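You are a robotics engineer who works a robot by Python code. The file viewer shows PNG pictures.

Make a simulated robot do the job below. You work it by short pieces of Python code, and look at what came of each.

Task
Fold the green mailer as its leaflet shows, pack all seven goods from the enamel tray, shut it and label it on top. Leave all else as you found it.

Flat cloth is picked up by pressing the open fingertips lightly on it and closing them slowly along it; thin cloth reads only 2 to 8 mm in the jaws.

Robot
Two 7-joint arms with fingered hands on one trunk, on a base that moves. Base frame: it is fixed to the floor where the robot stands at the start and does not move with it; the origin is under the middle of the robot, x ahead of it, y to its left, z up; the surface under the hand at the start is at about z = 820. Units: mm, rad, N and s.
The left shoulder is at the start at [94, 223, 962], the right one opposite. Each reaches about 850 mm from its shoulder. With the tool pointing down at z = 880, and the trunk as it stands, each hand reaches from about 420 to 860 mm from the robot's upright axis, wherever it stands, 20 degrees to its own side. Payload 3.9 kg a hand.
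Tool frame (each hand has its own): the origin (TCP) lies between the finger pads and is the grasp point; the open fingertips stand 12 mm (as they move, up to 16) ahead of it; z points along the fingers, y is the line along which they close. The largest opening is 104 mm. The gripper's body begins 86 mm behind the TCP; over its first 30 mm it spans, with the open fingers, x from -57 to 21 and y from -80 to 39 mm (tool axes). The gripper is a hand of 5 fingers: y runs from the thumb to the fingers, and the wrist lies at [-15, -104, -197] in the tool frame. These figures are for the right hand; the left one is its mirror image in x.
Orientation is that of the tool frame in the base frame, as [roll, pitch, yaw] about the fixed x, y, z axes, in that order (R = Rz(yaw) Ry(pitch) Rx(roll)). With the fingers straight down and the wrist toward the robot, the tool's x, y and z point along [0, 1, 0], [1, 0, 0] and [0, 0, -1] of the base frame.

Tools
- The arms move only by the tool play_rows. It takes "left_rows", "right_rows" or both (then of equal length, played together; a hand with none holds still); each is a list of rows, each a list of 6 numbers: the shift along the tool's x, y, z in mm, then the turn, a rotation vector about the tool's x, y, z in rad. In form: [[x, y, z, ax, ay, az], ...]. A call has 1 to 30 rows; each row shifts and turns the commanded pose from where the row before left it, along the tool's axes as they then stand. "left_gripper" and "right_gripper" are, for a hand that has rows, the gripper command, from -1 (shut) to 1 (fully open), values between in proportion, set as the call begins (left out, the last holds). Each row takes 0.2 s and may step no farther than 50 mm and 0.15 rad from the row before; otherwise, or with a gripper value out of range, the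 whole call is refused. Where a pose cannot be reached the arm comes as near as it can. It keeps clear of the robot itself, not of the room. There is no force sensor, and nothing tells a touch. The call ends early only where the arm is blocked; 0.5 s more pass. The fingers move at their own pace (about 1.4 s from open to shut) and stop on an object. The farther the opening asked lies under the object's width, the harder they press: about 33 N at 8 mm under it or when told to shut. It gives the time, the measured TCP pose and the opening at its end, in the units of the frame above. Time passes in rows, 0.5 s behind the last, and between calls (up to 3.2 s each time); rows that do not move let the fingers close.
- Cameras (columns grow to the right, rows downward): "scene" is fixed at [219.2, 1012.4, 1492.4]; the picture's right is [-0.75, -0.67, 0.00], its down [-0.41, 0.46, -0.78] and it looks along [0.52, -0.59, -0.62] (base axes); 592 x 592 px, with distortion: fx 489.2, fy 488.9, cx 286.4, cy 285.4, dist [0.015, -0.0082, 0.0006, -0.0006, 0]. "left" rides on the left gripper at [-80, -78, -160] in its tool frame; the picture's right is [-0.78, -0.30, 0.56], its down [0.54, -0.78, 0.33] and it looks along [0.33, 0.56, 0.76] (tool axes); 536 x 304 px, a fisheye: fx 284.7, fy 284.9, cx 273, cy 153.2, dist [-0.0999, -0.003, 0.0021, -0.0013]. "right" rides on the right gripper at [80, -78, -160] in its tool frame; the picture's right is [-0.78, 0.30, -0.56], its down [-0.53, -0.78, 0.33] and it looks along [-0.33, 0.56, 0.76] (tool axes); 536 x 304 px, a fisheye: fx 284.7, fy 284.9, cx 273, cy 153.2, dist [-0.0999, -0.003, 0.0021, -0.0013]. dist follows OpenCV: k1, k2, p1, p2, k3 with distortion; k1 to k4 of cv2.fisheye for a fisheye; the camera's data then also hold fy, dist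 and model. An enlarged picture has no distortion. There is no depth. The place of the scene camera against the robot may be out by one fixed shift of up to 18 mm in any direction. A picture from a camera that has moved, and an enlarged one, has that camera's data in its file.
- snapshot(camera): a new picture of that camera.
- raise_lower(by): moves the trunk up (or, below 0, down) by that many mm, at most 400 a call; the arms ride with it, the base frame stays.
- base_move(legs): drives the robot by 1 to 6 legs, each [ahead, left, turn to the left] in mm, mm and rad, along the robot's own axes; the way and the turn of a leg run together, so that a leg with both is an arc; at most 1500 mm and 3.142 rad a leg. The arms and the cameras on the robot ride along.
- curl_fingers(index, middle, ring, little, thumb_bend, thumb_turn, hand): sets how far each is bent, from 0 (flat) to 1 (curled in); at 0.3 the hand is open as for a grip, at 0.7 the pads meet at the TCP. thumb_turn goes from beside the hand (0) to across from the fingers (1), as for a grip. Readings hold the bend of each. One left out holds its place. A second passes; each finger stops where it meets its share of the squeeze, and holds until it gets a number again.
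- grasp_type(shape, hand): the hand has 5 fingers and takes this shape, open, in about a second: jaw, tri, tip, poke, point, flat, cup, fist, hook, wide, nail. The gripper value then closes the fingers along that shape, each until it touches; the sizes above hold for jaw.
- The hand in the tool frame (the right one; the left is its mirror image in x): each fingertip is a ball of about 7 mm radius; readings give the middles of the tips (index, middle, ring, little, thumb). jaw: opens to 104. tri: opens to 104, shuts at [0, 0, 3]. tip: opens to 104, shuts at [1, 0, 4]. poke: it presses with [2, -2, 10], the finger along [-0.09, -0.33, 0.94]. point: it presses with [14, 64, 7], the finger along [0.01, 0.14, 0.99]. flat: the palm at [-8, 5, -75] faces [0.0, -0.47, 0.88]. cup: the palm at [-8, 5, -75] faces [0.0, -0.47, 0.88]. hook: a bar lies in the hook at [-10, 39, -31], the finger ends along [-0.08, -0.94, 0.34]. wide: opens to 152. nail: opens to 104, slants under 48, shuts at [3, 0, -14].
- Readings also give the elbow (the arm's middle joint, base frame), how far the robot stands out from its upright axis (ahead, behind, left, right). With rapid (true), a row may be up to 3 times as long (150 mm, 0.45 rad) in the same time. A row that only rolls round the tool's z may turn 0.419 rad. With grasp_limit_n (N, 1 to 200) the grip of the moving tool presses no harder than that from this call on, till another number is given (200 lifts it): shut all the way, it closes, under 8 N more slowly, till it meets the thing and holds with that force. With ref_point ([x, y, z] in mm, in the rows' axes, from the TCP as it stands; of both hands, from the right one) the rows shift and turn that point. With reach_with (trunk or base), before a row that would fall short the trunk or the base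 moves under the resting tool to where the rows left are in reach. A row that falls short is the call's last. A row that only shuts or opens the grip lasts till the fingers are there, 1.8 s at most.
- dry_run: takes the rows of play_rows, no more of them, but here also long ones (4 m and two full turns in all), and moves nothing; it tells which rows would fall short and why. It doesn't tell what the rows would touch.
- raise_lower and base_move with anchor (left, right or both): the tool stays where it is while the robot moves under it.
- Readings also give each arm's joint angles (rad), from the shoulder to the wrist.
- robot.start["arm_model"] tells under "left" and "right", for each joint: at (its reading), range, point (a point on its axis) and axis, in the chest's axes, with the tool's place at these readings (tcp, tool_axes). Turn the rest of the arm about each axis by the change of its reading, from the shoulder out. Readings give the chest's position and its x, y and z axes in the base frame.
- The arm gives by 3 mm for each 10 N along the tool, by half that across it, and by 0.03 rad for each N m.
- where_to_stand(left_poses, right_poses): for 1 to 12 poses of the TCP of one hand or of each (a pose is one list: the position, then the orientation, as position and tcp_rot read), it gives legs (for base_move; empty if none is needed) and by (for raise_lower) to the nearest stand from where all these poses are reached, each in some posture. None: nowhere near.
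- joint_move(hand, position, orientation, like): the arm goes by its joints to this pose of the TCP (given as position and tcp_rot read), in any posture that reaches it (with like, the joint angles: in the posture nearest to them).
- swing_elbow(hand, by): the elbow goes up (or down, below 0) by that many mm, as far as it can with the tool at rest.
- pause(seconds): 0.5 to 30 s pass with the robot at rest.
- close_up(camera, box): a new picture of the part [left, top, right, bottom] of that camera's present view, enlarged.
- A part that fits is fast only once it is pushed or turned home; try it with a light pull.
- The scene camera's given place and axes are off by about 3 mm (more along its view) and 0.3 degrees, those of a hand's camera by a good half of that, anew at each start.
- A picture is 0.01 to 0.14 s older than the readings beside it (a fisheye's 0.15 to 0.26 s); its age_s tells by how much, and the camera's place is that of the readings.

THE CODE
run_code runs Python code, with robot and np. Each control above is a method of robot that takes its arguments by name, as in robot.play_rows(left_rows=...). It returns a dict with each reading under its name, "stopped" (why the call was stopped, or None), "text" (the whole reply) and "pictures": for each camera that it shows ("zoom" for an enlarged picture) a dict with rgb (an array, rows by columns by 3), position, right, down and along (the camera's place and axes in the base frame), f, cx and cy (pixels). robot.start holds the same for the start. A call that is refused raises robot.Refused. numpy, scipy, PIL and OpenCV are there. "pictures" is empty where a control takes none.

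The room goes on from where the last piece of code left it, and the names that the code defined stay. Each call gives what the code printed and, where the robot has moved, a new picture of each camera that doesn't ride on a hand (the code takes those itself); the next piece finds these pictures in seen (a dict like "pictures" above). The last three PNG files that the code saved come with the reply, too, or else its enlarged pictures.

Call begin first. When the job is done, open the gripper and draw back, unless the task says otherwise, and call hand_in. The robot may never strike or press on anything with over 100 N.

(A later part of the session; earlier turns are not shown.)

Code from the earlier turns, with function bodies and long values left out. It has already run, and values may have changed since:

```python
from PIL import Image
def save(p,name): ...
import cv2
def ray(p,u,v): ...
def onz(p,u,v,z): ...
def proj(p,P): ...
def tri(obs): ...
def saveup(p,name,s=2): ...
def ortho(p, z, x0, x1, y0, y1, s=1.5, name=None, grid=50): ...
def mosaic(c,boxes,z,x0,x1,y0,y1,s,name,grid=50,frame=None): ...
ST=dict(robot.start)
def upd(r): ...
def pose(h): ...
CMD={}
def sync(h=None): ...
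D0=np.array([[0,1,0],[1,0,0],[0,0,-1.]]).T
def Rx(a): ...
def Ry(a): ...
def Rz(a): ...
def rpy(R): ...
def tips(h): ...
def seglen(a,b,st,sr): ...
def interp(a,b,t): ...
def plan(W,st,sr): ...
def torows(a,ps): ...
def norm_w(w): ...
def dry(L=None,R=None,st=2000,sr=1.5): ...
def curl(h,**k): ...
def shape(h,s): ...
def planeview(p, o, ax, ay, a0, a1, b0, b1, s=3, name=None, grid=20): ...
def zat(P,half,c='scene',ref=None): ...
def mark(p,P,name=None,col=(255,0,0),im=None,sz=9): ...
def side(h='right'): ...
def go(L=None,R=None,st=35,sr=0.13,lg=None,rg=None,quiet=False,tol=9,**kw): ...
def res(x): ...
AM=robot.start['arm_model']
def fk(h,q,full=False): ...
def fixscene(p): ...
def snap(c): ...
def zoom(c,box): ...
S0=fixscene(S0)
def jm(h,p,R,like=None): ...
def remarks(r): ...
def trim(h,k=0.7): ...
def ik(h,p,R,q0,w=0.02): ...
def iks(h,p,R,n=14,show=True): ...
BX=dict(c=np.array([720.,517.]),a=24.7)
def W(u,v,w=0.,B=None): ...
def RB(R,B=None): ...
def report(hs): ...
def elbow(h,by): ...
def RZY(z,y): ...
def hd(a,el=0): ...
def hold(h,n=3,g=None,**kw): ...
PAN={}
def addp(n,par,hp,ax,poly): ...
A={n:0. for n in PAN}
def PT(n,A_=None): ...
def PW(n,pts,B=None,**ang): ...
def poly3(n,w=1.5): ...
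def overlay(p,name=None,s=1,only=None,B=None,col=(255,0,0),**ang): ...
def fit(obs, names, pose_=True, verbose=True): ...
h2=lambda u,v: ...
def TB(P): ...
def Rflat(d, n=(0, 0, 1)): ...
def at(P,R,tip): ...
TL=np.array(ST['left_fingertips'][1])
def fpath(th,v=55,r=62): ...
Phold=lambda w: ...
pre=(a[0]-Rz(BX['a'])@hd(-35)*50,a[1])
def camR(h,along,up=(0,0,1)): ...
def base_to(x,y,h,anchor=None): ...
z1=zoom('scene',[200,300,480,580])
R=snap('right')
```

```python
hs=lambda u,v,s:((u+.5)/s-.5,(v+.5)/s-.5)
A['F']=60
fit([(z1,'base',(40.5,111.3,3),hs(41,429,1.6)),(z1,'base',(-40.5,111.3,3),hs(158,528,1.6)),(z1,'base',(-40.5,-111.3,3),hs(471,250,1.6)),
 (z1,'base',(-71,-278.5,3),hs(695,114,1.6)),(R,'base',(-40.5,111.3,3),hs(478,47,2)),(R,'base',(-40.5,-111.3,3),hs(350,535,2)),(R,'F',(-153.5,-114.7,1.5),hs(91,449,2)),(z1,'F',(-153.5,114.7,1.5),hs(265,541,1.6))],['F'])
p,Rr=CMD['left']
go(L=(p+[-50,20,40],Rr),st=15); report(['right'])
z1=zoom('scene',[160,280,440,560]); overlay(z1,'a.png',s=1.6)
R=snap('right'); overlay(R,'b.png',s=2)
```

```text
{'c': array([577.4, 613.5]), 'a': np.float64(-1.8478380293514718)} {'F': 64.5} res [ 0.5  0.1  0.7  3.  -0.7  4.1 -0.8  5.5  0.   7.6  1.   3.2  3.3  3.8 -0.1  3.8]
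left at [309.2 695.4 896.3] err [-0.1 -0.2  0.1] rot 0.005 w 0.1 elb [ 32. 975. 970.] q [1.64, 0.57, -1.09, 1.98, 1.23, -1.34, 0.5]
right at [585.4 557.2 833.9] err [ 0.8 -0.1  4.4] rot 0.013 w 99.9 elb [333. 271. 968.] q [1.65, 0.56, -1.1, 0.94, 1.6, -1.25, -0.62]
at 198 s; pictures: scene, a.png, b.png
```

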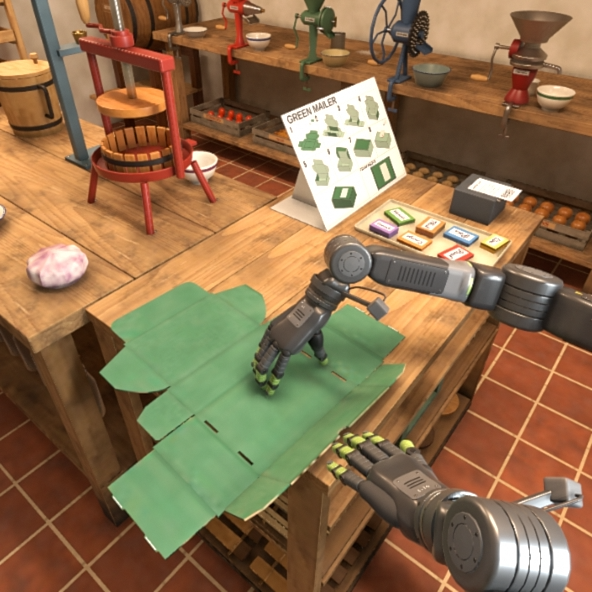

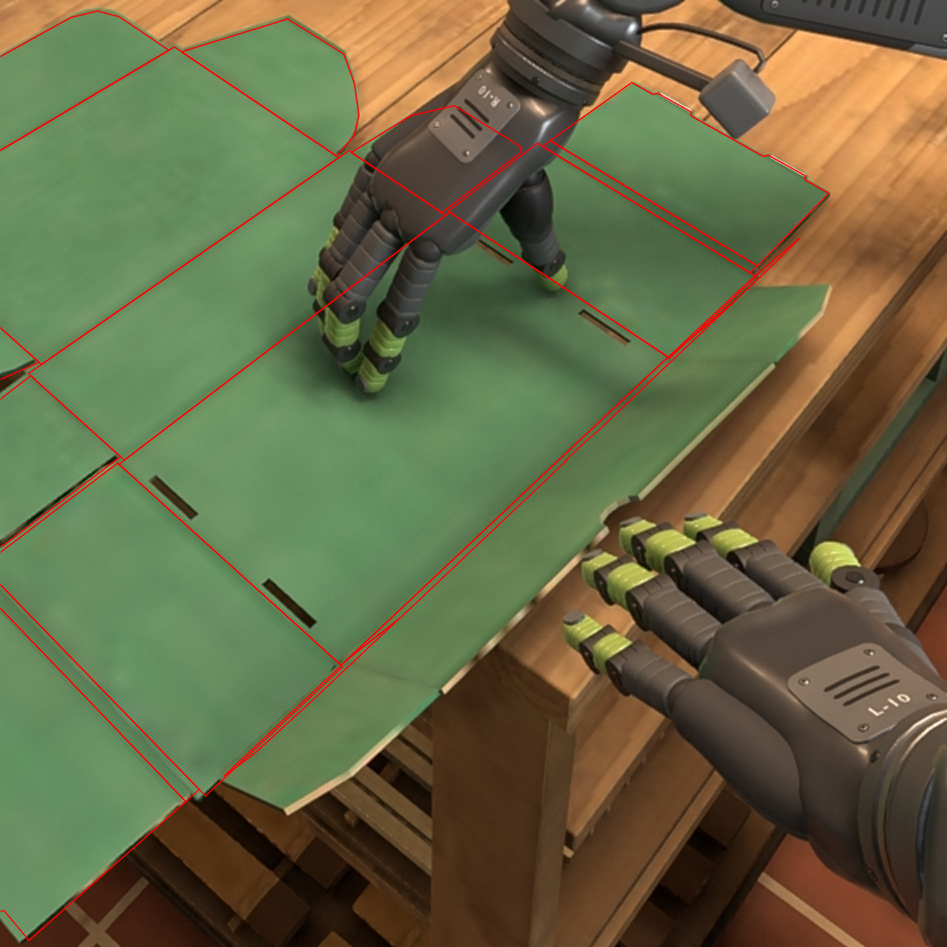

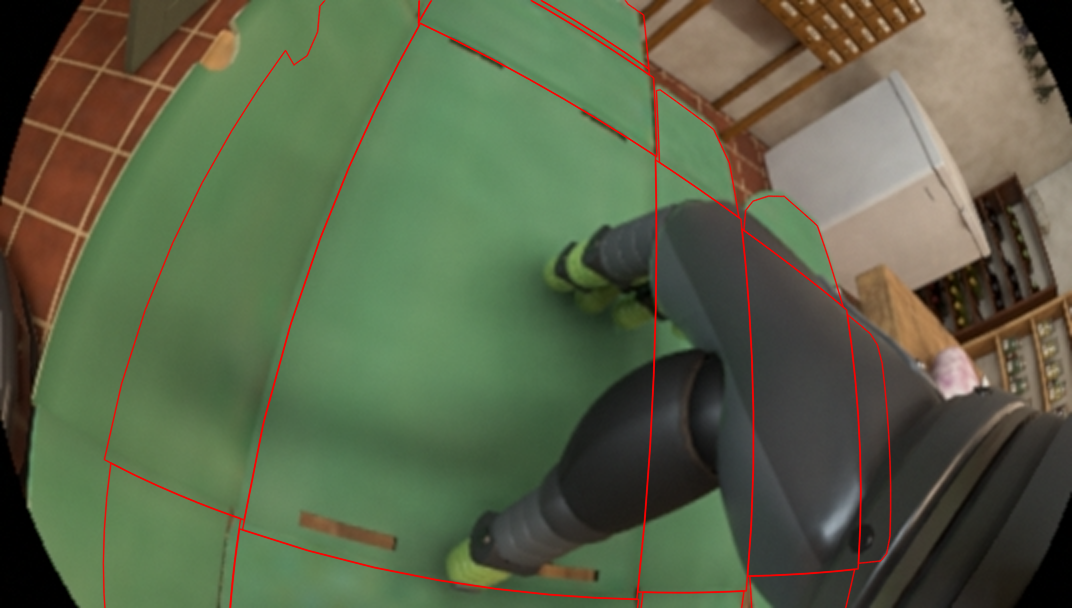

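```python
A['F']=35
fit([(z1,'base',(40.5,111.3,3),hs(174,497,1.6)),(z1,'base',(-40.5,111.3,3),hs(289,603,1.6)),(z1,'base',(-40.5,-111.3,3),hs(605,326,1.6)),
 (z1,'base',(-71,-278.5,3),hs(829,194,1.6)),(z1,'base',(272,-175.5,3),hs(289,16,1.6)),(z1,'F',(-154.5,114.7,3),hs(440,690,1.6)),(z1,'F',(-154.5,-114.7,3),hs(773,364,1.6)),(z1,'F',(-136,187,3),hs(286,808,1.6))],['F'])
overlay(R,'b.png',s=2)
for pt,uv in [((-40.5,111.3,3),hs(476,52,2)),((-40.5,-111.3,3),hs(348,531,2))]:
    print(PW('base',pt),onz(R,*uv,823))
```

```text
{'c': array([577.9, 614.8]), 'a': np.float64(-2.3300763627962753)} {'F': 38.3} res [-0.2 -0.5  0.3 -0.4 -0.8  0.7  0.3  0.   0.   0.4  1.  -0.2  0.1 -0.5 -0.8  0.6]
[542.  727.6 823. ] [537.8 729.7 823. ]
[533.  505.2 823. ] [530.5 506.6 823. ]
at 198 s; pictures: b.png
```

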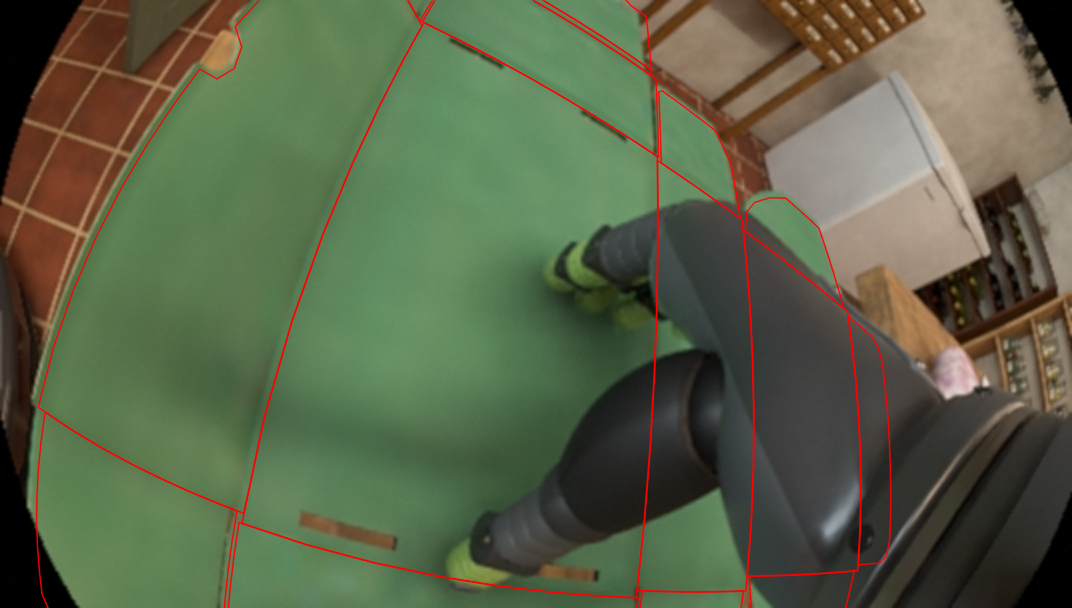

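```python
p,Rr=CMD['right']
go(R=(p+[0,0,25],Rr)); trim('right')
Rhold=RB(Rz(80)@D0); Phold=lambda w:(W(-2,-22,w),Rhold)
go(R=Phold(25)); trim('right')
go(R=Phold(7),st=6)
def fpath(th,v=-15,r=60,off=0):
    el=np.interp(th,[0,60,120],[-10,-30,-45])
    R=RB(Rflat(hd(-20,el)))
    return at(PW('F',(-76.5-r,v,-7-off),F=th),R,TL)
dry(L=[fpath(36,off=25)]+[fpath(t) for t in range(36,130,15)])
```

```text
right at [583.7 558.7 855.2] err [-0.9  1.4  0.7] rot 0.003 w 99.5 elb [334. 276. 982.] q [1.69, 0.55, -1.09, 0.92, 1.59, -1.3, -0.6]
right at [577.3 591.2 845.2] err [ 2.2 -1.7  0.2] rot 0.004 w 102.7 elb [335. 298. 979.] q [1.68, 0.47, -1.09, 0.89, 1.58, -1.28, -0.62]
right at [574.9 593.3 833.6] err [-0.2  0.4  6.6] rot 0.020 w 103.0 elb [335. 294. 968.] q [1.65, 0.48, -1.08, 0.91, 1.57, -1.25, -0.62]
every row is in reach
left fingertips at the last pose, as now bent (base frame): [[512.0, 585.0, 881.0], [530.0, 601.0, 875.0], [531.0, 625.0, 881.0], [519.0, 653.0, 895.0], [466.0, 572.0, 906.0]]
at 201 s; pictures: scene
```

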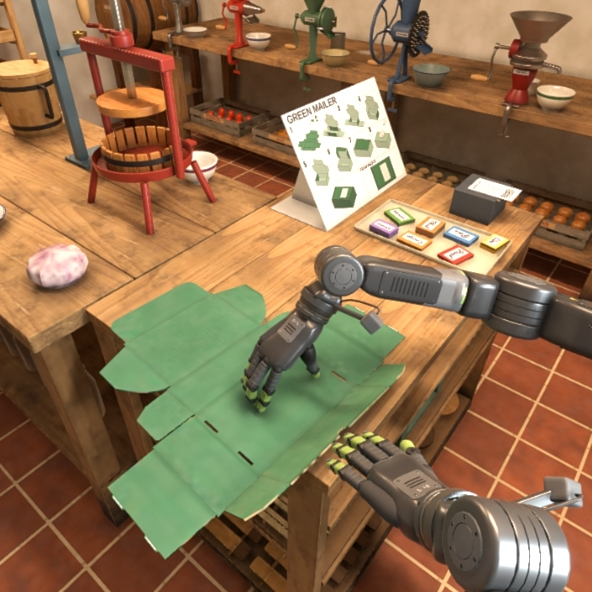

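```python
a=fpath(34); pre=(a[0]+[-50,0,3],a[1])
go(L=[(pre[0]+[-20,0,20],pre[1]),pre]); trim('left')
go(L=a,st=12)
go(L=[fpath(t) for t in range(42,91,6)],st=10); report(['right'])
z1=zoom('scene',[160,280,440,560]); overlay(z1,'a.png',s=1.6,F=90)
R=snap('right'); overlay(R,'b.png',s=2,F=90)
```

```text
left at [306.4 628.9 795.4] err [-1.2 -2.3 -0.5] rot 0.003 w 0.1 elb [  4. 958. 865.] q [1.29, 0.56, -1.24, 2.18, 0.55, -1.07, 0.79]
left at [357.8 631.3 793.1] err [0.2 0.1 0.2] rot 0.003 w 0.1 elb [ 26. 943. 873.] q [1.33, 0.48, -1.23, 1.99, 0.62, -0.99, 0.7]
left at [392.3 633.5 854.1] err [-0.5 -0.3 -0.1] rot 0.006 w 0.1 elb [ 91. 909. 952.] q [1.62, 0.3, -1.21, 1.67, 1.07, -1.25, 0.52]
right at [575.8 591.9 832.4] err [ 0.7 -1.   5.4] rot 0.021 w 103.7 elb [334. 294. 966.] q [1.65, 0.48, -1.08, 0.91, 1.57, -1.25, -0.61]
at 208 s; pictures: scene, a.png, b.png
```

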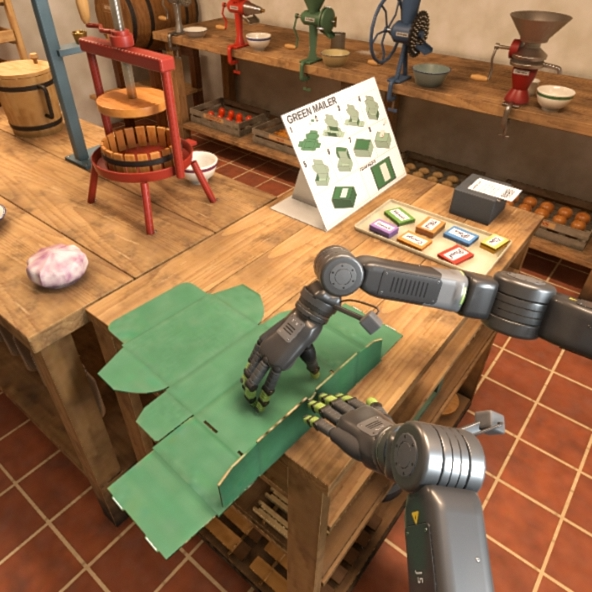

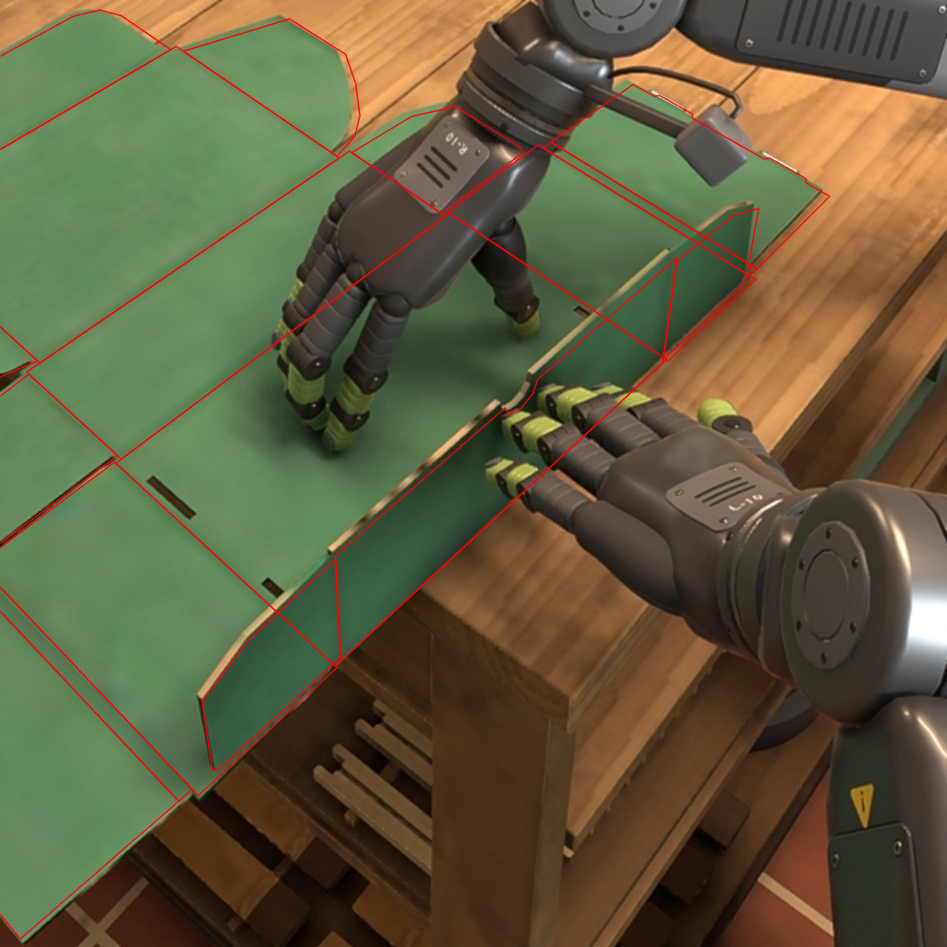

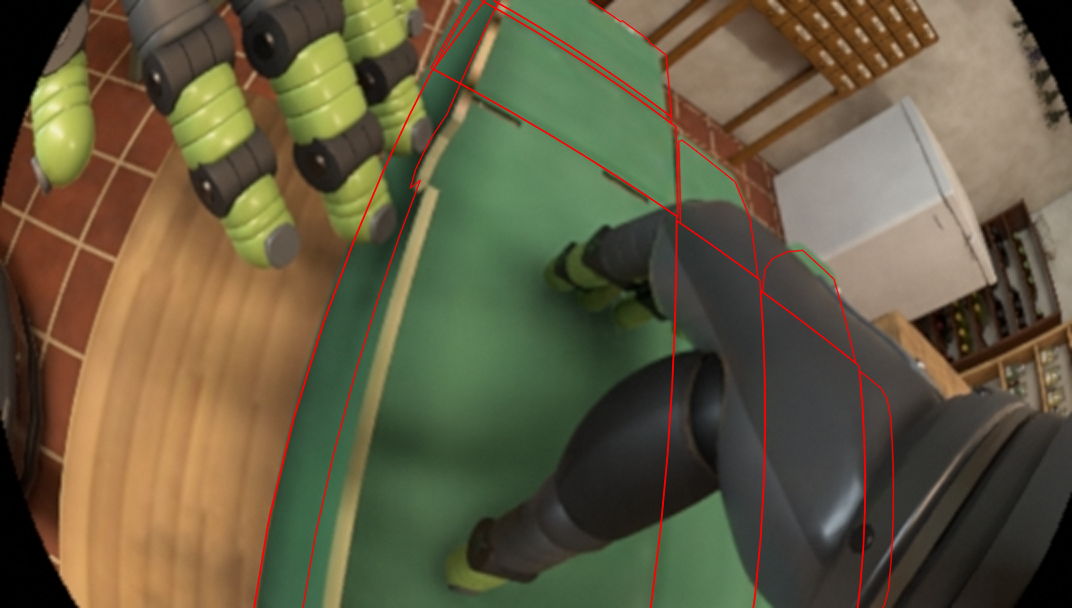

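```python
go(L=[fpath(t) for t in range(95,119,4)],st=10); report(['right'])
Ra=snap('right'); overlay(Ra,'a.png',s=2,F=118)
go(L=[fpath(t) for t in range(110,69,-10)],st=14)
R=snap('right'); overlay(R,'b.png',s=2,F=90)
```

```text
left at [416.5 633.3 863.9] err [-0.2 -0.3  0.2] rot 0.005 w 0.1 elb [118. 878. 973.] q [1.69, 0.19, -1.21, 1.45, 1.16, -1.32, 0.41]
right at [576.2 594.3 833.6] err [1.1 1.4 6.6] rot 0.020 w 96.4 elb [335. 296. 969.] q [1.65, 0.48, -1.08, 0.91, 1.57, -1.25, -0.61]
left at [377.3 634.8 838. ] err [ 2.   1.2 -0.8] rot 0.003 w 0.1 elb [ 73. 926. 929.] q [1.54, 0.37, -1.21, 1.81, 0.94, -1.18, 0.59]
at 212 s; pictures: scene, a.png, b.png
```

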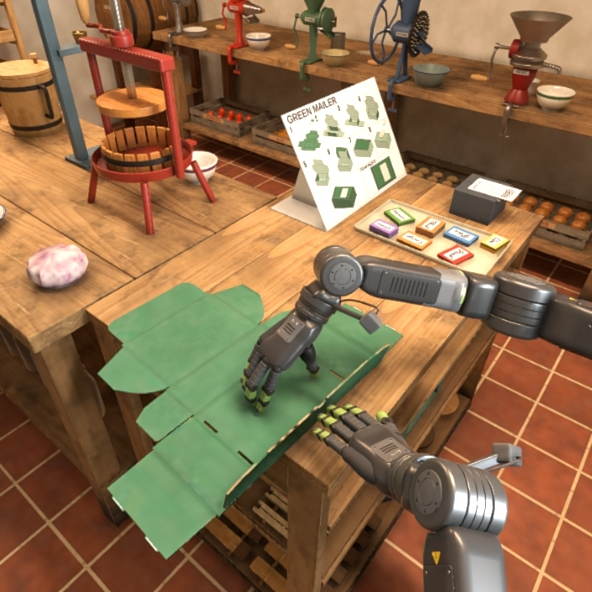

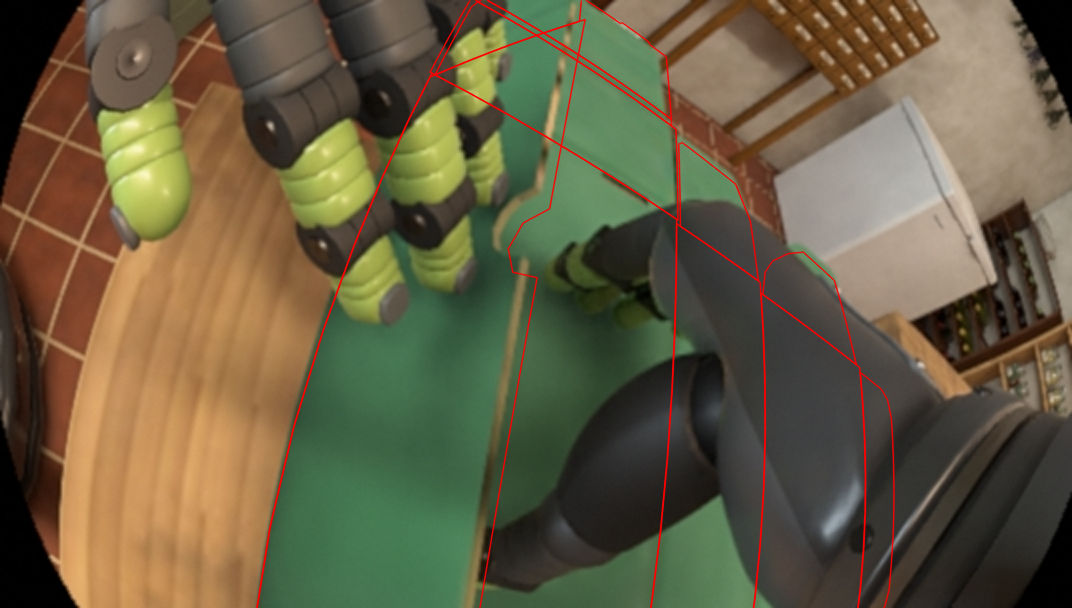

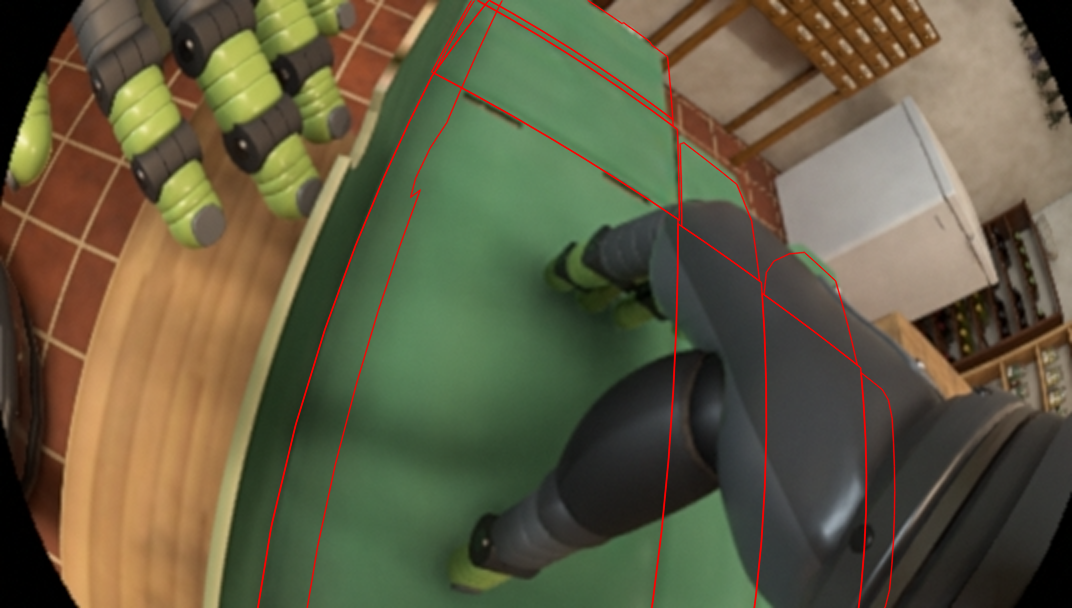

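```python
def green(rgb):
    r=rgb.astype(int); return (r[...,1]>r[...,0]+12)&(r[...,1]>r[...,2]+5)&(r[...,2]>0.55*r[...,0])
def fan(p,n,angs,name=None,s=2,edge=None,im=None):
    im=cv2.resize(p['rgb'],None,fx=s,fy=s,interpolation=cv2.INTER_CUBIC) if im is None else im
    for t in angs:
        P=PW(n,np.linspace(edge[0],edge[1],12),**{n:t}); uv=(proj(p,P)+.5)*s-.5
        cv2.polylines(im,[np.round(uv*8).astype(np.int32)],False,(255,0,0),1,cv2.LINE_AA,3)
        k=6; cv2.putText(im,str(t),(int(uv[k,0])+2,int(uv[k,1])),0,0.4,(255,255,0),1)
    if name: Image.fromarray(im).save(name)
    return im
EF=((-154.5,-114,1.5),(-154.5,-15,1.5))
go(L=fpath(50),st=14)
R1=snap('right'); upd(robot.pause(seconds=8)); R2=snap('right')
go(L=[fpath(t) for t in range(60,121,6)],st=14); upd(robot.pause(seconds=10)); R3=snap('right')
go(L=[fpath(t) for t in range(110,49,-10)],st=14); R4=snap('right')
ims=[fan(r_,'F',range(60,131,10),edge=EF)[:,100:620] for r_ in(R1,R2,R3,R4)]
Image.fromarray(np.vstack([np.hstack(ims[:2]),np.hstack(ims[2:])])).save('a.png')
```

```text
left at [363.5 634.3 814.1] err [ 0.8  1.7 -1.6] rot 0.005 w 0.1 elb [ 50. 942. 906.] q [1.45, 0.44, -1.24, 1.93, 0.79, -1.08, 0.67]
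left at [420.8 633.9 863.1] err [-0.6  0.3 -1.1] rot 0.010 w 0.1 elb [115. 873. 978.] q [1.7, 0.17, -1.21, 1.4, 1.18, -1.32, 0.38]
left at [361.7 632.7 812.1] err [-1.   0.1 -3.6] rot 0.005 w 0.1 elb [ 51. 940. 905.] q [1.45, 0.45, -1.25, 1.94, 0.78, -1.08, 0.68]
at 236 s; pictures: scene, a.png
```

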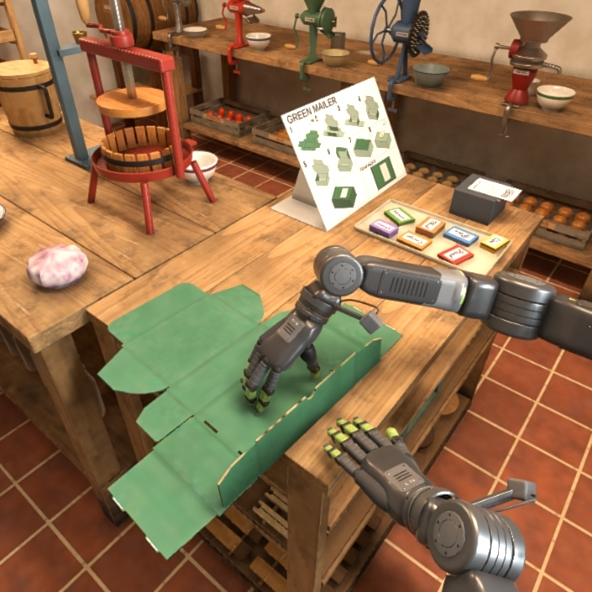

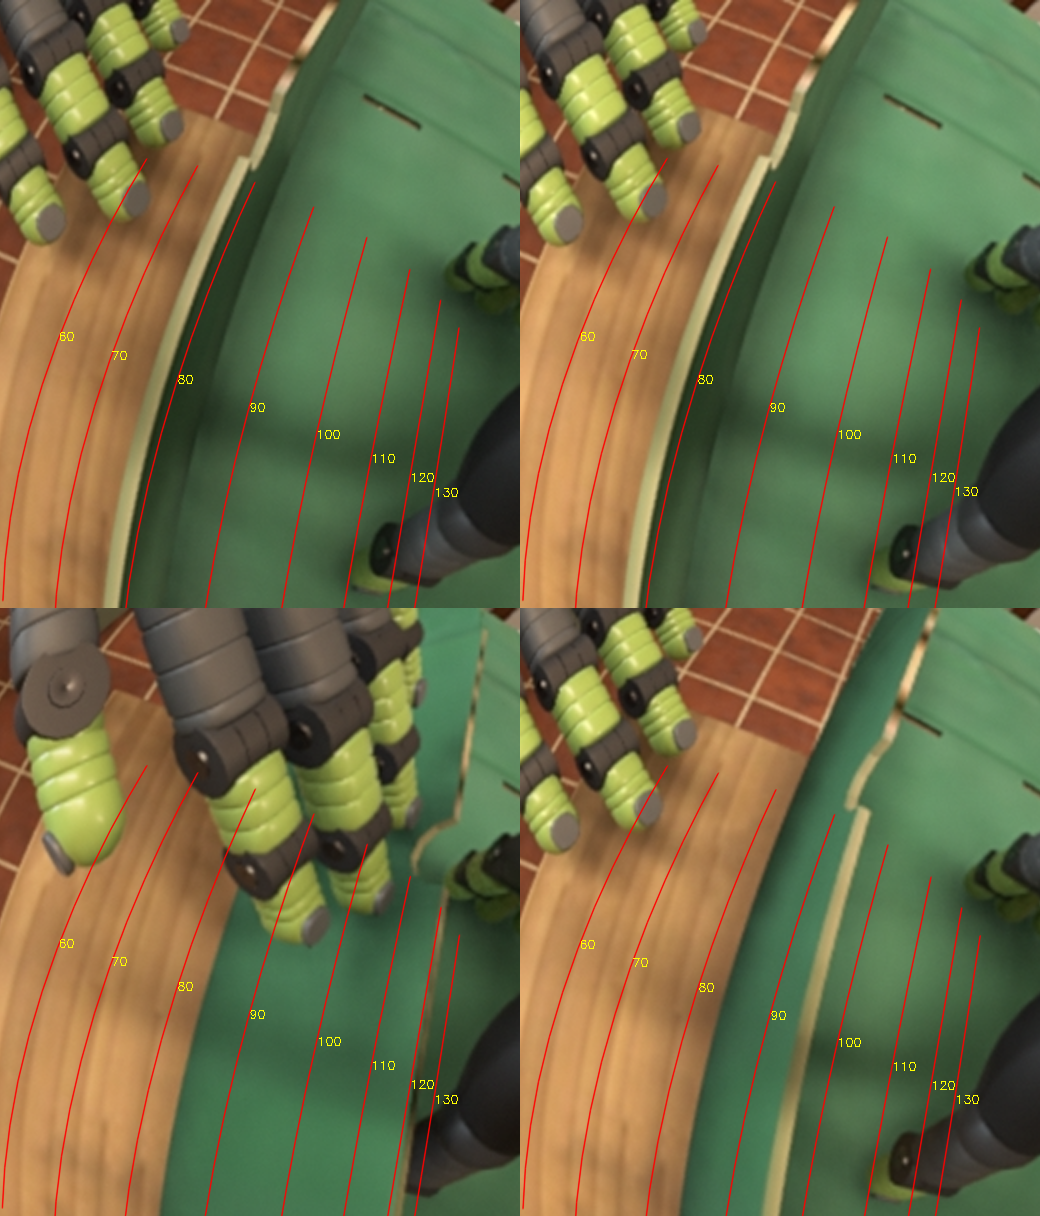

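```python
A['F']=94.
from matplotlib.path import Path as MPath
```

```text
Traceback (most recent call last):
  File "code42", line 3, in <module>
    from matplotlib.path import Path as MPath
ModuleNotFoundError: No module named 'matplotlib'
at 236 s; pictures: none, as the robot has not moved
```

```python
A['F']=94.
MCP=np.array([(4,33,-80),(-12,37,-84),(-28,33,-82),(-44,27,-78.)]); LL=[(47,41),(50,46),(47,42),(38,30)]
def two(a,b,l1,l2,out):
    d=b-a;D=np.linalg.norm(d);e=d/D
    if D>=l1+l2: return a+d*l1/(l1+l2)
    x=(l1*l1-l2*l2+D*D)/(2*D); o=out-e*(out@e);o/=np.linalg.norm(o)
    return a+e*x+o*np.sqrt(max(l1*l1-x*x,0))
def handmodel(h,ft=None):
    ft=np.array(ft if ft is not None else ST[h+'_fingertips'],float).copy()
    if h=='left': ft[:,0]*=-1
    S=[];N=[]
    def cap(a,b,r0,r1,n,name):
        for t in np.linspace(0,1,n): S.append(np.r_[np.array(a)*(1-t)+np.array(b)*t,r0+(r1-r0)*t]);N.append(name)
    for i,nm in enumerate(['idx','mid','ring','lit']):
        d=ft[i]-MCP[i]; pip=two(MCP[i],ft[i],*LL[i],np.array([0,d[2],-d[1]]))
        cap(MCP[i],pip,9.5,8.5,7,nm+'1'); cap(pip,pip+(ft[i]-pip)*.7,8.5,8,6,nm+'2'); cap(ft[i],ft[i],7,7,1,nm+'T')
        cap(MCP[i],(MCP[i][0]*.6-6,-28,-117),12,17,7,'palm')
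    tb=np.array([3,-22,-97.]); d=ft[4]-tb
    m=two(tb,ft[4],50,55,np.array([0.4,-1,0.3]))
    cap(tb,m,16,12,7,'th1'); cap(m,m+(ft[4]-m)*.75,10,8.5,6,'th2'); cap(ft[4],ft[4],7.5,7.5,1,'thT')
    cap((-15,-52,-135),(-15,-80,-167),34,37,3,'flange'); cap((-15,-104,-197),(-15,-104,-197),56,56,1,'wrist')
    cap((84,-82,-166),(84,-82,-166),22,22,1,'cam'); cap((20,-70,-160),(70,-78,-165),9,9,4,'cam')
    S=np.array(S)
    if h=='left': S[:,0]*=-1
    return S,np.array(N)
def inpoly(p,poly):
    a=poly;b=np.roll(poly,-1,0)
    x,y=p[:,0:1],p[:,1:2]
    c=((a[:,1]>y)!=(b[:,1]>y))&(x<(b[:,0]-a[:,0])*(y-a[:,1])/(b[:,1]-a[:,1]+1e-12)+a[:,0])
    return c.sum(1)%2==1
def pdist(n,P,B=None,**ang):
    B=B or BX; Rr,t=PT(n,{**A,**ang}); Q=((P-np.r_[B['c'],820.])@Rz(B['a'])-t)@Rr
    a=PAN[n]['poly'];b=np.roll(a,-1,0);d=b-a
    tt=np.clip(((Q[:,None,:2]-a)*d).sum(2)/(d*d).sum(1),0,1)
    e=np.linalg.norm(Q[:,None,:2]-(a+tt[...,None]*d),axis=2).min(1); e[inpoly(Q[:,:2],a)]=0
    return np.hypot(e,np.maximum(np.abs(Q[:,2]-1.5)-1.5,0))
def tdist(P):
    e=TB(P); dx=np.maximum(np.maximum(-e[:,0],0),0);dy=np.maximum(np.maximum(e[:,1],-985-e[:,1]),0);dz=np.maximum(P[:,2]-820,0)
    return np.sqrt(dx**2+dy**2+dz**2)
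def hs_world(h,ps,ft=None):
    S,N=handmodel(h,ft); return ps[0]+S[:,:3]@ps[1].T,S[:,3],N
def clear(h,ps,ft=None,lim=6,B=None,other=None,**ang):
    P,r,N=hs_world(h,ps,ft); out=[]
    for n in list(PAN)+['table']:
        d=(tdist(P) if n=='table' else pdist(n,P,B,**ang))-r
        for nm in dict.fromkeys(N[np.argsort(d)][:40]):
            m=d[N==nm].min()
            if m<lim: out.append('%s:%s %.0f'%(n,nm,m))
    if other is not None:
        P2,r2,N2=hs_world('left' if h=='right' else 'right',*other)
        d=np.linalg.norm(P[:,None]-P2,axis=2)-r[:,None]-r2; i,j=np.unravel_index(d.argmin(),d.shape)
        if d.min()<25: out.append('HAND %s-%s %.0f'%(N[i],N2[j],d.min()))
    return ', '.join(out)
def drawhand(im,p,h,ps=None,ft=None,s=1,col=(0,255,255)):
    P,r,N=hs_world(h,ps or pose(h),ft); uv=(proj(p,P)+.5)*s-.5
    for (u,v),rr,X in zip(uv,r,P): cv2.circle(im,(int(u),int(v)),int(rr*p['f']*s/((X-p['position'])@p['along'])),col,1,cv2.LINE_AA)
    return im
z1=zoom('scene',[200,230,540,570]); im=overlay(z1,s=2)
drawhand(im,z1,'left',s=2);drawhand(im,z1,'right',s=2); Image.fromarray(im).save('a.png')
print(clear('right',pose('right')))
print(TB(onz(S0,88,309,820)),TB(onz(S0,328,487,820)))
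```

```text
base:midT -0, base:thT 0, base:idxT 1, base:ringT 5, table:midT 3, table:thT 3, table:idxT 4
[609.8  -5.6] [0.9 1. ]
at 236 s; pictures: a.png
```

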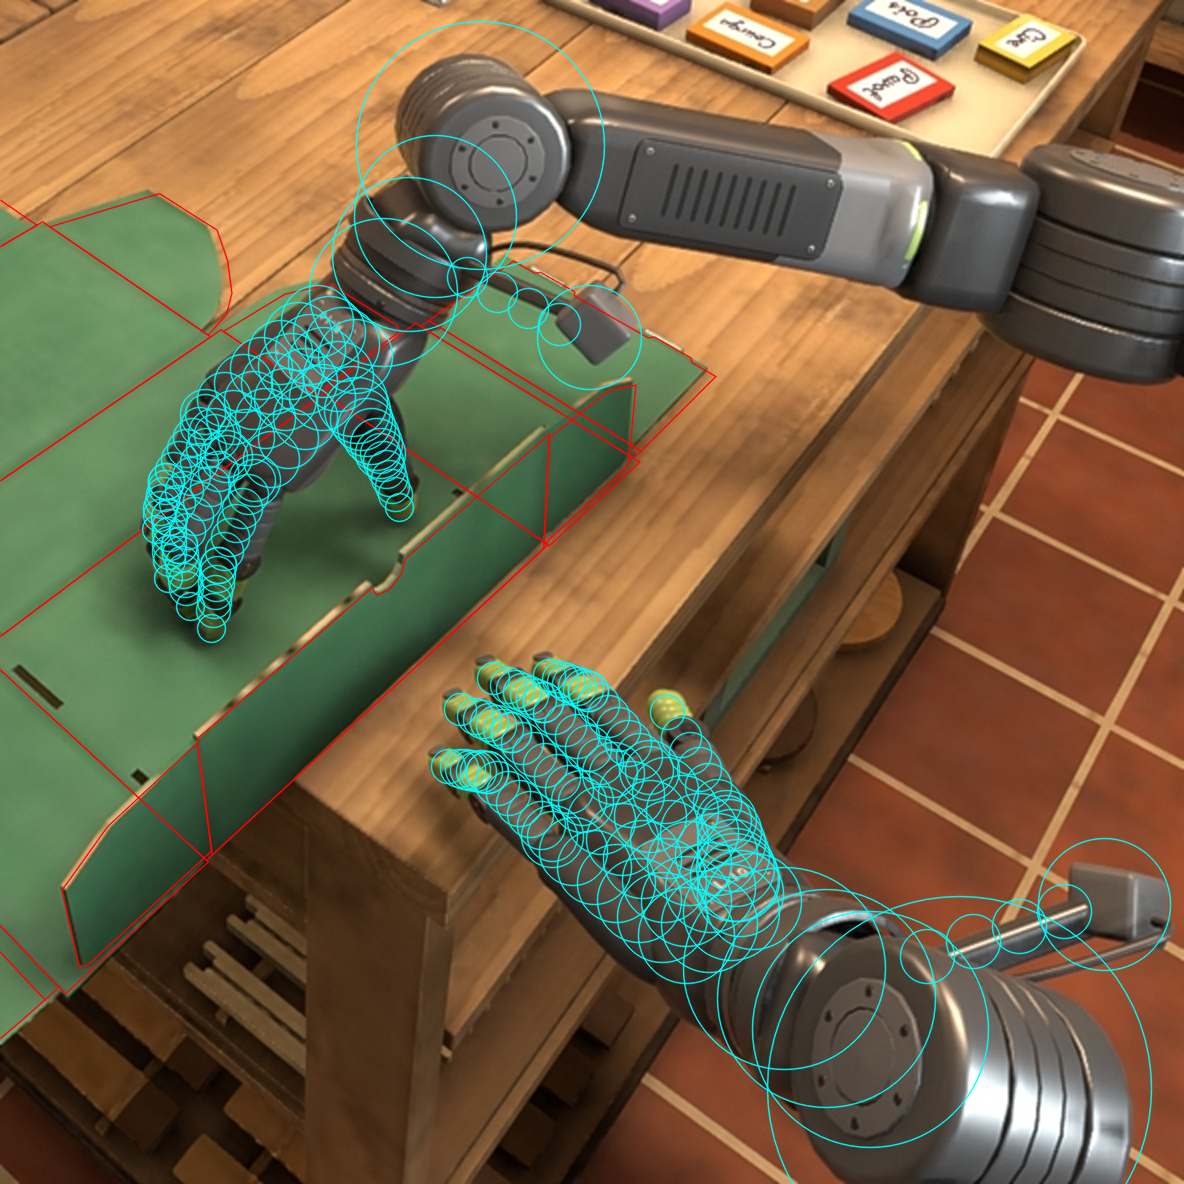

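```python
MCP=np.array([(11,33,-80),(-9,37,-84),(-27,33,-82),(-44,27,-78.)])
FLAT={'left':np.array([[-10.9,96.4,-24.1],[9.6,105.7,-18.5],[32.7,97.9,-23.0],[54.8,74.6,-35.6],[-40.1,57.0,-46.4]])}
FLAT['right']=FLAT['left']*[-1,1,1]
F15=np.array([[-8.2,79.1,-8.4],[11.6,85.1,-3.0],[30,80,-9],[47.4,66.1,-26.2],[-40.1,57.0,-46.4]])
def bpath(th,v=99,r=72,off=0,tilt=0):
    Rw=Rz(BX['a'])@PT('B',{**A,'B':th})[0]
    R=Rw@Rflat(hd(-90,tilt),(0,0,-1))
    return at(PW('B',(76.5+r,v,-7-off),B=None,**{}) if False else PWa('B',(76.5+r,v,-7-off),dict(B=th)),R,F15[1])
def PWa(n,pts,ang):
    Rr,t=PT(n,{**A,**ang}); pts=np.array(pts,float)
    return (pts@Rr.T+t)@Rz(BX['a']).T+np.r_[BX['c'],820.]
# rename back wall key to avoid clash with the pose argument
PAN['K']=PAN.pop('B'); A['K']=A.pop('B')
for n in PAN:
    if PAN[n]['par']=='B': PAN[n]['par']='K'
def PR(n,**ang): return Rz(BX['a'])@PT(n,{**A,**ang})[0]
def bpath(th,v=99,r=72,off=0,tilt=0):
    R=PR('K',K=th)@Rflat(hd(-90,tilt),(0,0,-1))
    return at(PW('K',(76.5+r,v,-7-off),K=th),R,F15[1])
def rhold(w,u=60,v=25,yaw=10,el=-45): return at(W(u,v,w),RB(Rflat(hd(yaw,el))),FLAT['right'][1])
print(clear('right',rhold(10),FLAT['right'],lim=15,K=122))
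print('start',clear('left',bpath(0,off=10),F15,lim=12))
for th,v in [(0,99),(10,99),(20,99),(40,90),(40,60),(60,60),(90,60),(122,60)]:
    print(th,clear('left',bpath(th,v),F15,lim=10,K=th,other=(rhold(10),FLAT['right'])))
```

```text
base:midT 0, base:ringT 5, base:idxT 6, base:mid2 10, base:ring2 14, F:th1 -2, F:palm 14, Lid:lit1 6, Lid:lit2 6, Lid:mid1 6, Lid:ring1 7, Lid:idx1 7, Lid:idx2 7, Lid:ring2 9, Lid:mid2 10, Lid:palm 14, K:mid2 1, K:midT 1, K:ring2 1, K:ringT 1, K:mid1 1, K:ring1 2, K:idx1 4, K:idx2 4, K:lit1 5, K:lit2 5, K:idxT 8, K:litT 10, table:midT 3, table:ringT 8, table:idxT 9, table:mid2 13
start Lid:idxT 10, Lid:midT 11, DL:idxT 10, K:midT 10, K:ringT 11, table:midT 8
0 Lid:idxT -0, Lid:midT 2, Lid:mid2 7, Lid:idx2 9, DL:idxT -0, DL:idx2 5, DL:th2 5, DL:midT 6, DL:mid2 8, EBL:ringT 4, EBL:litT 4, EBL:ring2 6, EBL:mid2 6, EBL:lit2 8, K:midT 0, K:ringT 1, K:mid2 6, K:ring2 6, K:idxT 9, table:midT 8
10 Lid:idxT -0, Lid:midT 2, Lid:mid2 7, Lid:idx2 9, DL:idxT -0, DL:idx2 5, DL:th2 5, DL:midT 6, DL:mid2 8, EBL:ringT 4, EBL:litT 4, EBL:ring2 6, EBL:mid2 6, EBL:lit2 8, K:midT 0, K:ringT 1, K:mid2 6, K:ring2 6, K:idxT 9, table:midT 9
20 Lid:idxT -0, Lid:midT 2, Lid:mid2 7, Lid:idx2 9, DL:idxT -0, DL:idx2 5, DL:th2 5, DL:midT 6, DL:mid2 8, EBL:ringT 4, EBL:litT 4, EBL:ring2 6, EBL:mid2 6, EBL:lit2 8, K:midT -0, K:ringT 1, K:mid2 6, K:ring2 6, K:idxT 9
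40 Lid:idxT -0, Lid:midT 2, Lid:idx2 5, Lid:mid2 7, DL:th2 2, DL:idxT 4, DL:idx2 5, DL:mid2 8, EBL:litT 4, EBL:ring2 7, EBL:lit2 8, EBL:mid2 10, K:midT -0, K:ringT 1, K:litT 5, K:mid2 6, K:ring2 6, K:idxT 9
40 Lid:idxT -0, Lid:midT 2, Lid:idx2 5, Lid:mid2 7, DL:th1 -8, DL:th2 -7, EBL:palm 5, K:midT -0, K:ringT 1, K:litT 4, K:mid2 6, K:ring2 6, K:lit2 8, K:idxT 9
60 Lid:idxT -0, Lid:midT 2, Lid:idx2 5, Lid:mid2 7, DL:th1 -8, DL:th2 -7, EBL:palm 5, K:midT 0, K:ringT 1, K:litT 4, K:mid2 6, K:ring2 6, K:lit2 8, K:idxT 9
90 Lid:idxT -0, Lid:midT 2, Lid:idx2 5, Lid:mid2 7, DL:th1 -8, DL:th2 -7, EBL:palm 5, K:midT -0, K:ringT 1, K:litT 4, K:mid2 6, K:ring2 6, K:lit2 8, K:idxT 9
122 Lid:idxT -0, Lid:midT 2, Lid:idx2 5, Lid:mid2 7, DL:th1 -8, DL:th2 -7, EBL:palm 5, K:midT 0, K:ringT 1, K:litT 4, K:mid2 6, K:ring2 6, K:lit2 8, K:idxT 9, HAND midT-idx1 15
at 236 s; pictures: none, as the robot has not moved
```

```python
print(clear('right',rhold(10,u=52,el=-48),FLAT['right'],lim=8,K=115))
print(clear('left',bpath(115,60,tilt=12),F15,lim=8,K=115))
p,Rr=CMD['right']; pl,Rl=CMD['left']
go(R=(p+[0,0,150],Rr),L=(pl+[-40,40,60],Rl))
go(R=((480,420,1020),Rz(50)@D0),L=((280,820,980),Rl))
base_to(20,680,-0.25)
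print(pose('left')[0],pose('right')[0],ST['stands out'])
```

```text
base:midT 0, base:ringT 5, base:idxT 6, F:th1 -1, table:midT 3
Lid:idxT 2, Lid:midT 2, K:midT 0, K:ringT 3, K:mid2 8
left at [322.8 673.8 875. ] err [ 0.1  1.2 -0.7] rot 0.006 w 0.1 elb [ 16. 977. 943.] q [1.55, 0.6, -1.15, 2.09, 0.97, -1.16, 0.66]
right at [573.5 594.6 976.7] err [-1.6  1.7 -0.3] rot 0.005 w 98.2 elb [ 331.  336. 1055.] q [1.94, 0.36, -1.07, 0.66, 1.6, -1.49, -0.62]
left at [280.3 819.7 980. ] err [ 0.3 -0.3  0. ] rot 0.004 w 0.1 elb [ -78. 1027.  988.] q [1.67, 0.94, -0.92, 1.97, 1.5, -1.2, 0.23]
right at [ 480.3  420.3 1018.7] err [ 0.3  0.3 -1.3] rot 0.005 w 98.2 elb [ 284.  127. 1035.] q [1.92, 1.02, -1.03, 1.61, 1.57, -1.57, 0.14]
[] None [23.5, 676.7, -0.263]
[569.2 679.7 977.7] [ 476.6  243.3 1020.4] [634.0, 436.0, 557.0, 568.0]
at 243 s; pictures: scene
```

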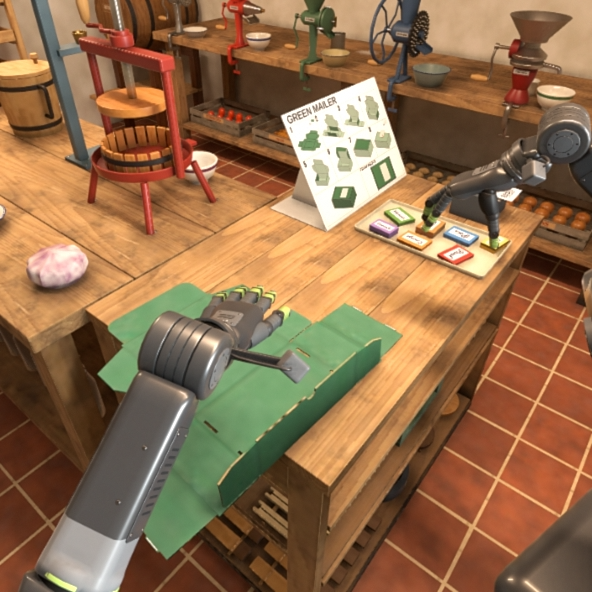

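```python
base_to(100,710,-0.26)
def pathik(h,poses,n=8,show=True):
    lo,hi=np.array(AM[h]['range']).T; res=[]
    for m,q,e in iks(h,*poses[0],n=n,show=False):
        qs=[q];ok=True;ez=[e]
        for ps in poses[1:]:
            q2,er=ik(h,np.array(ps[0],float),ps[1],qs[-1]); qs.append(q2); ez.append(fk(h,q2,True)[2][3])
            if er>3: ok=False
        qs=np.array(qs); res.append((ok,float(np.minimum(qs-lo,hi-qs).min()),qs,np.array(ez)))
    res.sort(key=lambda t:(-t[0],-t[1]))
    if show:
        for ok,m,qs,ez in res[:5]: print(ok,'%.2f'%m,np.round(qs[0],2).tolist(),np.round(qs[-1],2).tolist(),ez[0],ez[-1])
    return res
lp=[bpath(0,170,off=15,tilt=12),bpath(0,99,off=15,tilt=12)]+[bpath(t,np.interp(t,[20,50],[99,60]),tilt=12) for t in range(0,121,20)]
rs=pathik('left',lp)
print()
pathik('right',[rhold(130,u=20,el=-48),rhold(10,u=52,el=-48)]);
print(ST['left_joint angles'],ST['right_joint angles'],pose('left')[0],pose('right')[0])
```

```text
[] None [96.1, 715.2, -0.262]
True 0.00 [1.38, 0.81, -1.87, 0.78, -2.49, -1.69, 0.93] [2.17, 0.9, -2.41, 1.53, -2.86, -1.19, -0.98] [ 494.1 1067.2  900.7] [ 491.  1091.3 1067.6]
False 0.00 [1.06, 0.79, -1.05, 0.78, 0.09, 1.6, -1.98] [0.87, 0.22, 0.22, 1.54, -1.44, 2.01, -3.0] [ 464.  1070.1  846.5] [445.5 927.  759.3]
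False 0.00 [0.89, 0.66, -0.48, 0.78, -0.36, 1.63, -1.79] [0.87, 0.22, 0.22, 1.54, -1.44, 2.01, -3.0] [ 448.2 1046.8  806.2] [445.5 927.  759.3]
False 0.00 [0.85, 0.58, -0.23, 0.78, -0.57, 1.67, -1.71] [0.87, 0.22, 0.22, 1.54, -1.44, 2.01, -3.0] [ 444.6 1028.9  790.8] [445.5 927.  759.3]
False 0.00 [0.85, 0.56, -0.19, 0.78, -0.61, 1.68, -1.69] [0.87, 0.22, 0.22, 1.54, -1.44, 2.01, -3.0] [ 444.2 1025.5  788.5] [445.5 927.  759.3]

True 0.44 [2.32, 0.36, -1.57, 2.07, -1.59, 1.38, -1.77] [2.06, 0.32, -1.73, 2.07, -1.94, 1.28, -1.69] [ 351.5  310.9 1158.3] [ 388.1  313.1 1080.5]
True 0.44 [2.26, 0.35, -1.5, 2.07, -1.62, 1.44, -1.77] [2.05, 0.32, -1.72, 2.07, -1.95, 1.29, -1.69] [ 360.3  309.2 1141.8] [ 388.5  312.5 1077.6]
True 0.44 [2.16, 0.34, -1.41, 2.07, -1.67, 1.54, -1.78] [2.04, 0.32, -1.71, 2.07, -1.95, 1.31, -1.7] [ 372.7  309.  1116.6] [ 389.2  311.7 1073.3]
True 0.44 [2.17, 0.35, -1.42, 2.07, 1.47, -1.53, 1.36] [1.97, 0.33, -1.65, 2.07, 1.16, -1.37, 1.42] [ 371.7  308.8 1118.7] [ 391.6  309.  1055. ]
[1.667, 0.942, -0.92, 1.974, 1.503, -1.206, 0.23] [1.923, 1.018, -1.03, 1.616, 1.571, -1.569, 0.145] [646.4 715.2 979.6] [ 553.8  275.9 1019.9]
at 244 s; pictures: scene
```

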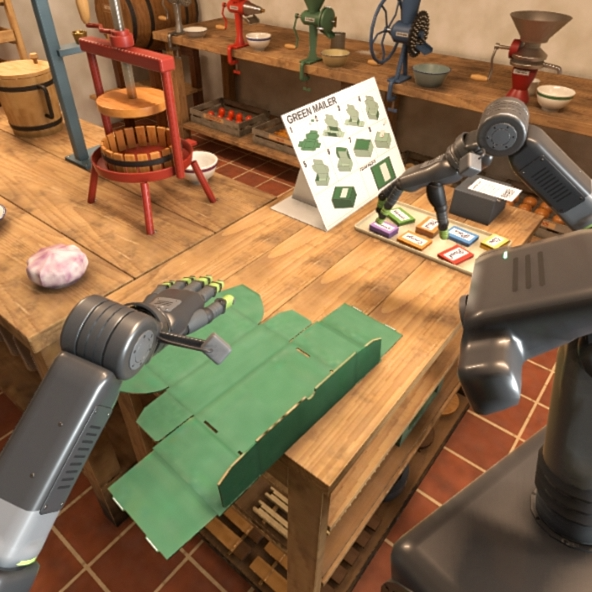

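```python
def bpath(th,v=99,r=68,off=0,tilt=14):
    R=PR('K',K=th)@Rflat(hd(-90,tilt),(0,0,1))
    return at(PW('K',(76.5+r,v,-7-off),K=th),R,FLAT['left'][1])
bv=lambda t:np.interp(t,[20,50],[97,55])
lp=[bpath(0,170,off=15),bpath(0,97,off=15)]+[bpath(t,bv(t)) for t in range(0,121,20)]
rs=pathik('left',lp)
print(clear('left',lp[1],FLAT['left'],lim=12))
for t in range(0,121,20): print(t,clear('left',bpath(t,bv(t)),FLAT['left'],lim=6,K=t))
```

```text
True 0.51 [1.24, 0.79, -1.53, 0.71, 0.14, 1.5, 1.03] [1.17, 0.95, -0.88, 1.53, -0.48, 0.97, -0.35] [ 484.8 1064.3  875.8] [ 461.  1109.   894.9]
True 0.43 [0.93, 0.66, -0.54, 0.71, -0.65, 1.58, 1.31] [1.16, 0.94, -0.86, 1.53, -0.5, 0.98, -0.33] [ 456.  1043.1  812.5] [ 460.5 1107.8  891.8]
False 0.00 [1.42, 0.77, -2.02, 0.71, -2.64, -1.54, -2.24] [2.46, 0.84, -2.46, 1.6, -2.86, -0.78, -3.0] [ 502.4 1054.6  903.5] [ 472.3 1083.  1132.7]
False 0.00 [1.41, 0.77, -2.01, 0.71, -2.65, -1.54, -2.24] [2.46, 0.84, -2.46, 1.6, -2.86, -0.78, -3.0] [ 502.1 1054.9  903. ] [ 472.3 1083.  1132.7]
False 0.00 [1.38, 0.78, -1.92, 0.71, -2.71, -1.53, -2.22] [2.46, 0.84, -2.46, 1.6, -2.86, -0.78, -3.0] [ 498.7 1057.6  898.2] [ 472.3 1083.  1132.7]
table:midT 7
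0 Lid:ringT 4, Lid:midT 5, Lid:mid2 5, DL:ring2 4, DL:ringT 4, EBL:mid2 0, EBL:idx1 1, EBL:idx2 1, EBL:mid1 1, K:mid2 -0, K:midT 0, K:idx2 4, K:idxT 5
20 Lid:ringT 4, Lid:midT 5, Lid:mid2 5, DL:ring2 4, DL:ringT 4, EBL:mid2 0, EBL:idx1 1, EBL:idx2 1, EBL:mid1 1, K:mid2 -0, K:midT -0, K:idx2 4, K:idxT 5
40 Lid:ring2 4, Lid:ringT 4, Lid:mid2 4, Lid:midT 5, DL:ring2 5, DL:ring1 6, EBL:idx1 1, EBL:idx2 1, EBL:mid1 1, EBL:mid2 1, K:mid2 -0, K:midT -0, K:mid1 1, K:idx2 2, K:idx1 3, K:idxT 5
60 Lid:ring2 4, Lid:ringT 4, Lid:mid2 4, Lid:midT 5, Lid:mid1 5, Lid:ring1 6, DL:ring1 6, DL:ring2 6, EBL:idx1 5, EBL:idx2 5, EBL:mid1 6, K:mid2 -0, K:midT 0, K:idx2 1, K:idx1 1, K:mid1 1, K:idxT 5
80 Lid:ring2 4, Lid:ringT 4, Lid:mid2 4, Lid:midT 5, Lid:mid1 5, Lid:ring1 6, DL:ring1 6, DL:ring2 6, EBL:idx1 5, EBL:idx2 5, EBL:mid1 6, K:mid2 -0, K:midT 0, K:idx2 1, K:idx1 1, K:mid1 1, K:idxT 5
100 Lid:ring2 4, Lid:ringT 4, Lid:mid2 4, Lid:midT 5, Lid:mid1 5, Lid:ring1 6, DL:ring1 6, DL:ring2 6, EBL:idx1 5, EBL:idx2 5, EBL:mid1 6, K:mid2 -0, K:midT -0, K:idx2 1, K:idx1 1, K:mid1 1, K:idxT 5
120 Lid:ring2 4, Lid:ringT 4, Lid:mid2 4, Lid:midT 5, Lid:mid1 5, Lid:ring1 6, DL:ring1 6, DL:ring2 6, EBL:idx1 5, EBL:idx2 5, EBL:mid1 6, K:mid2 -0, K:midT 0, K:idx2 1, K:idx1 1, K:mid1 1, K:idxT 5
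at 244 s; pictures: none, as the robot has not moved
```

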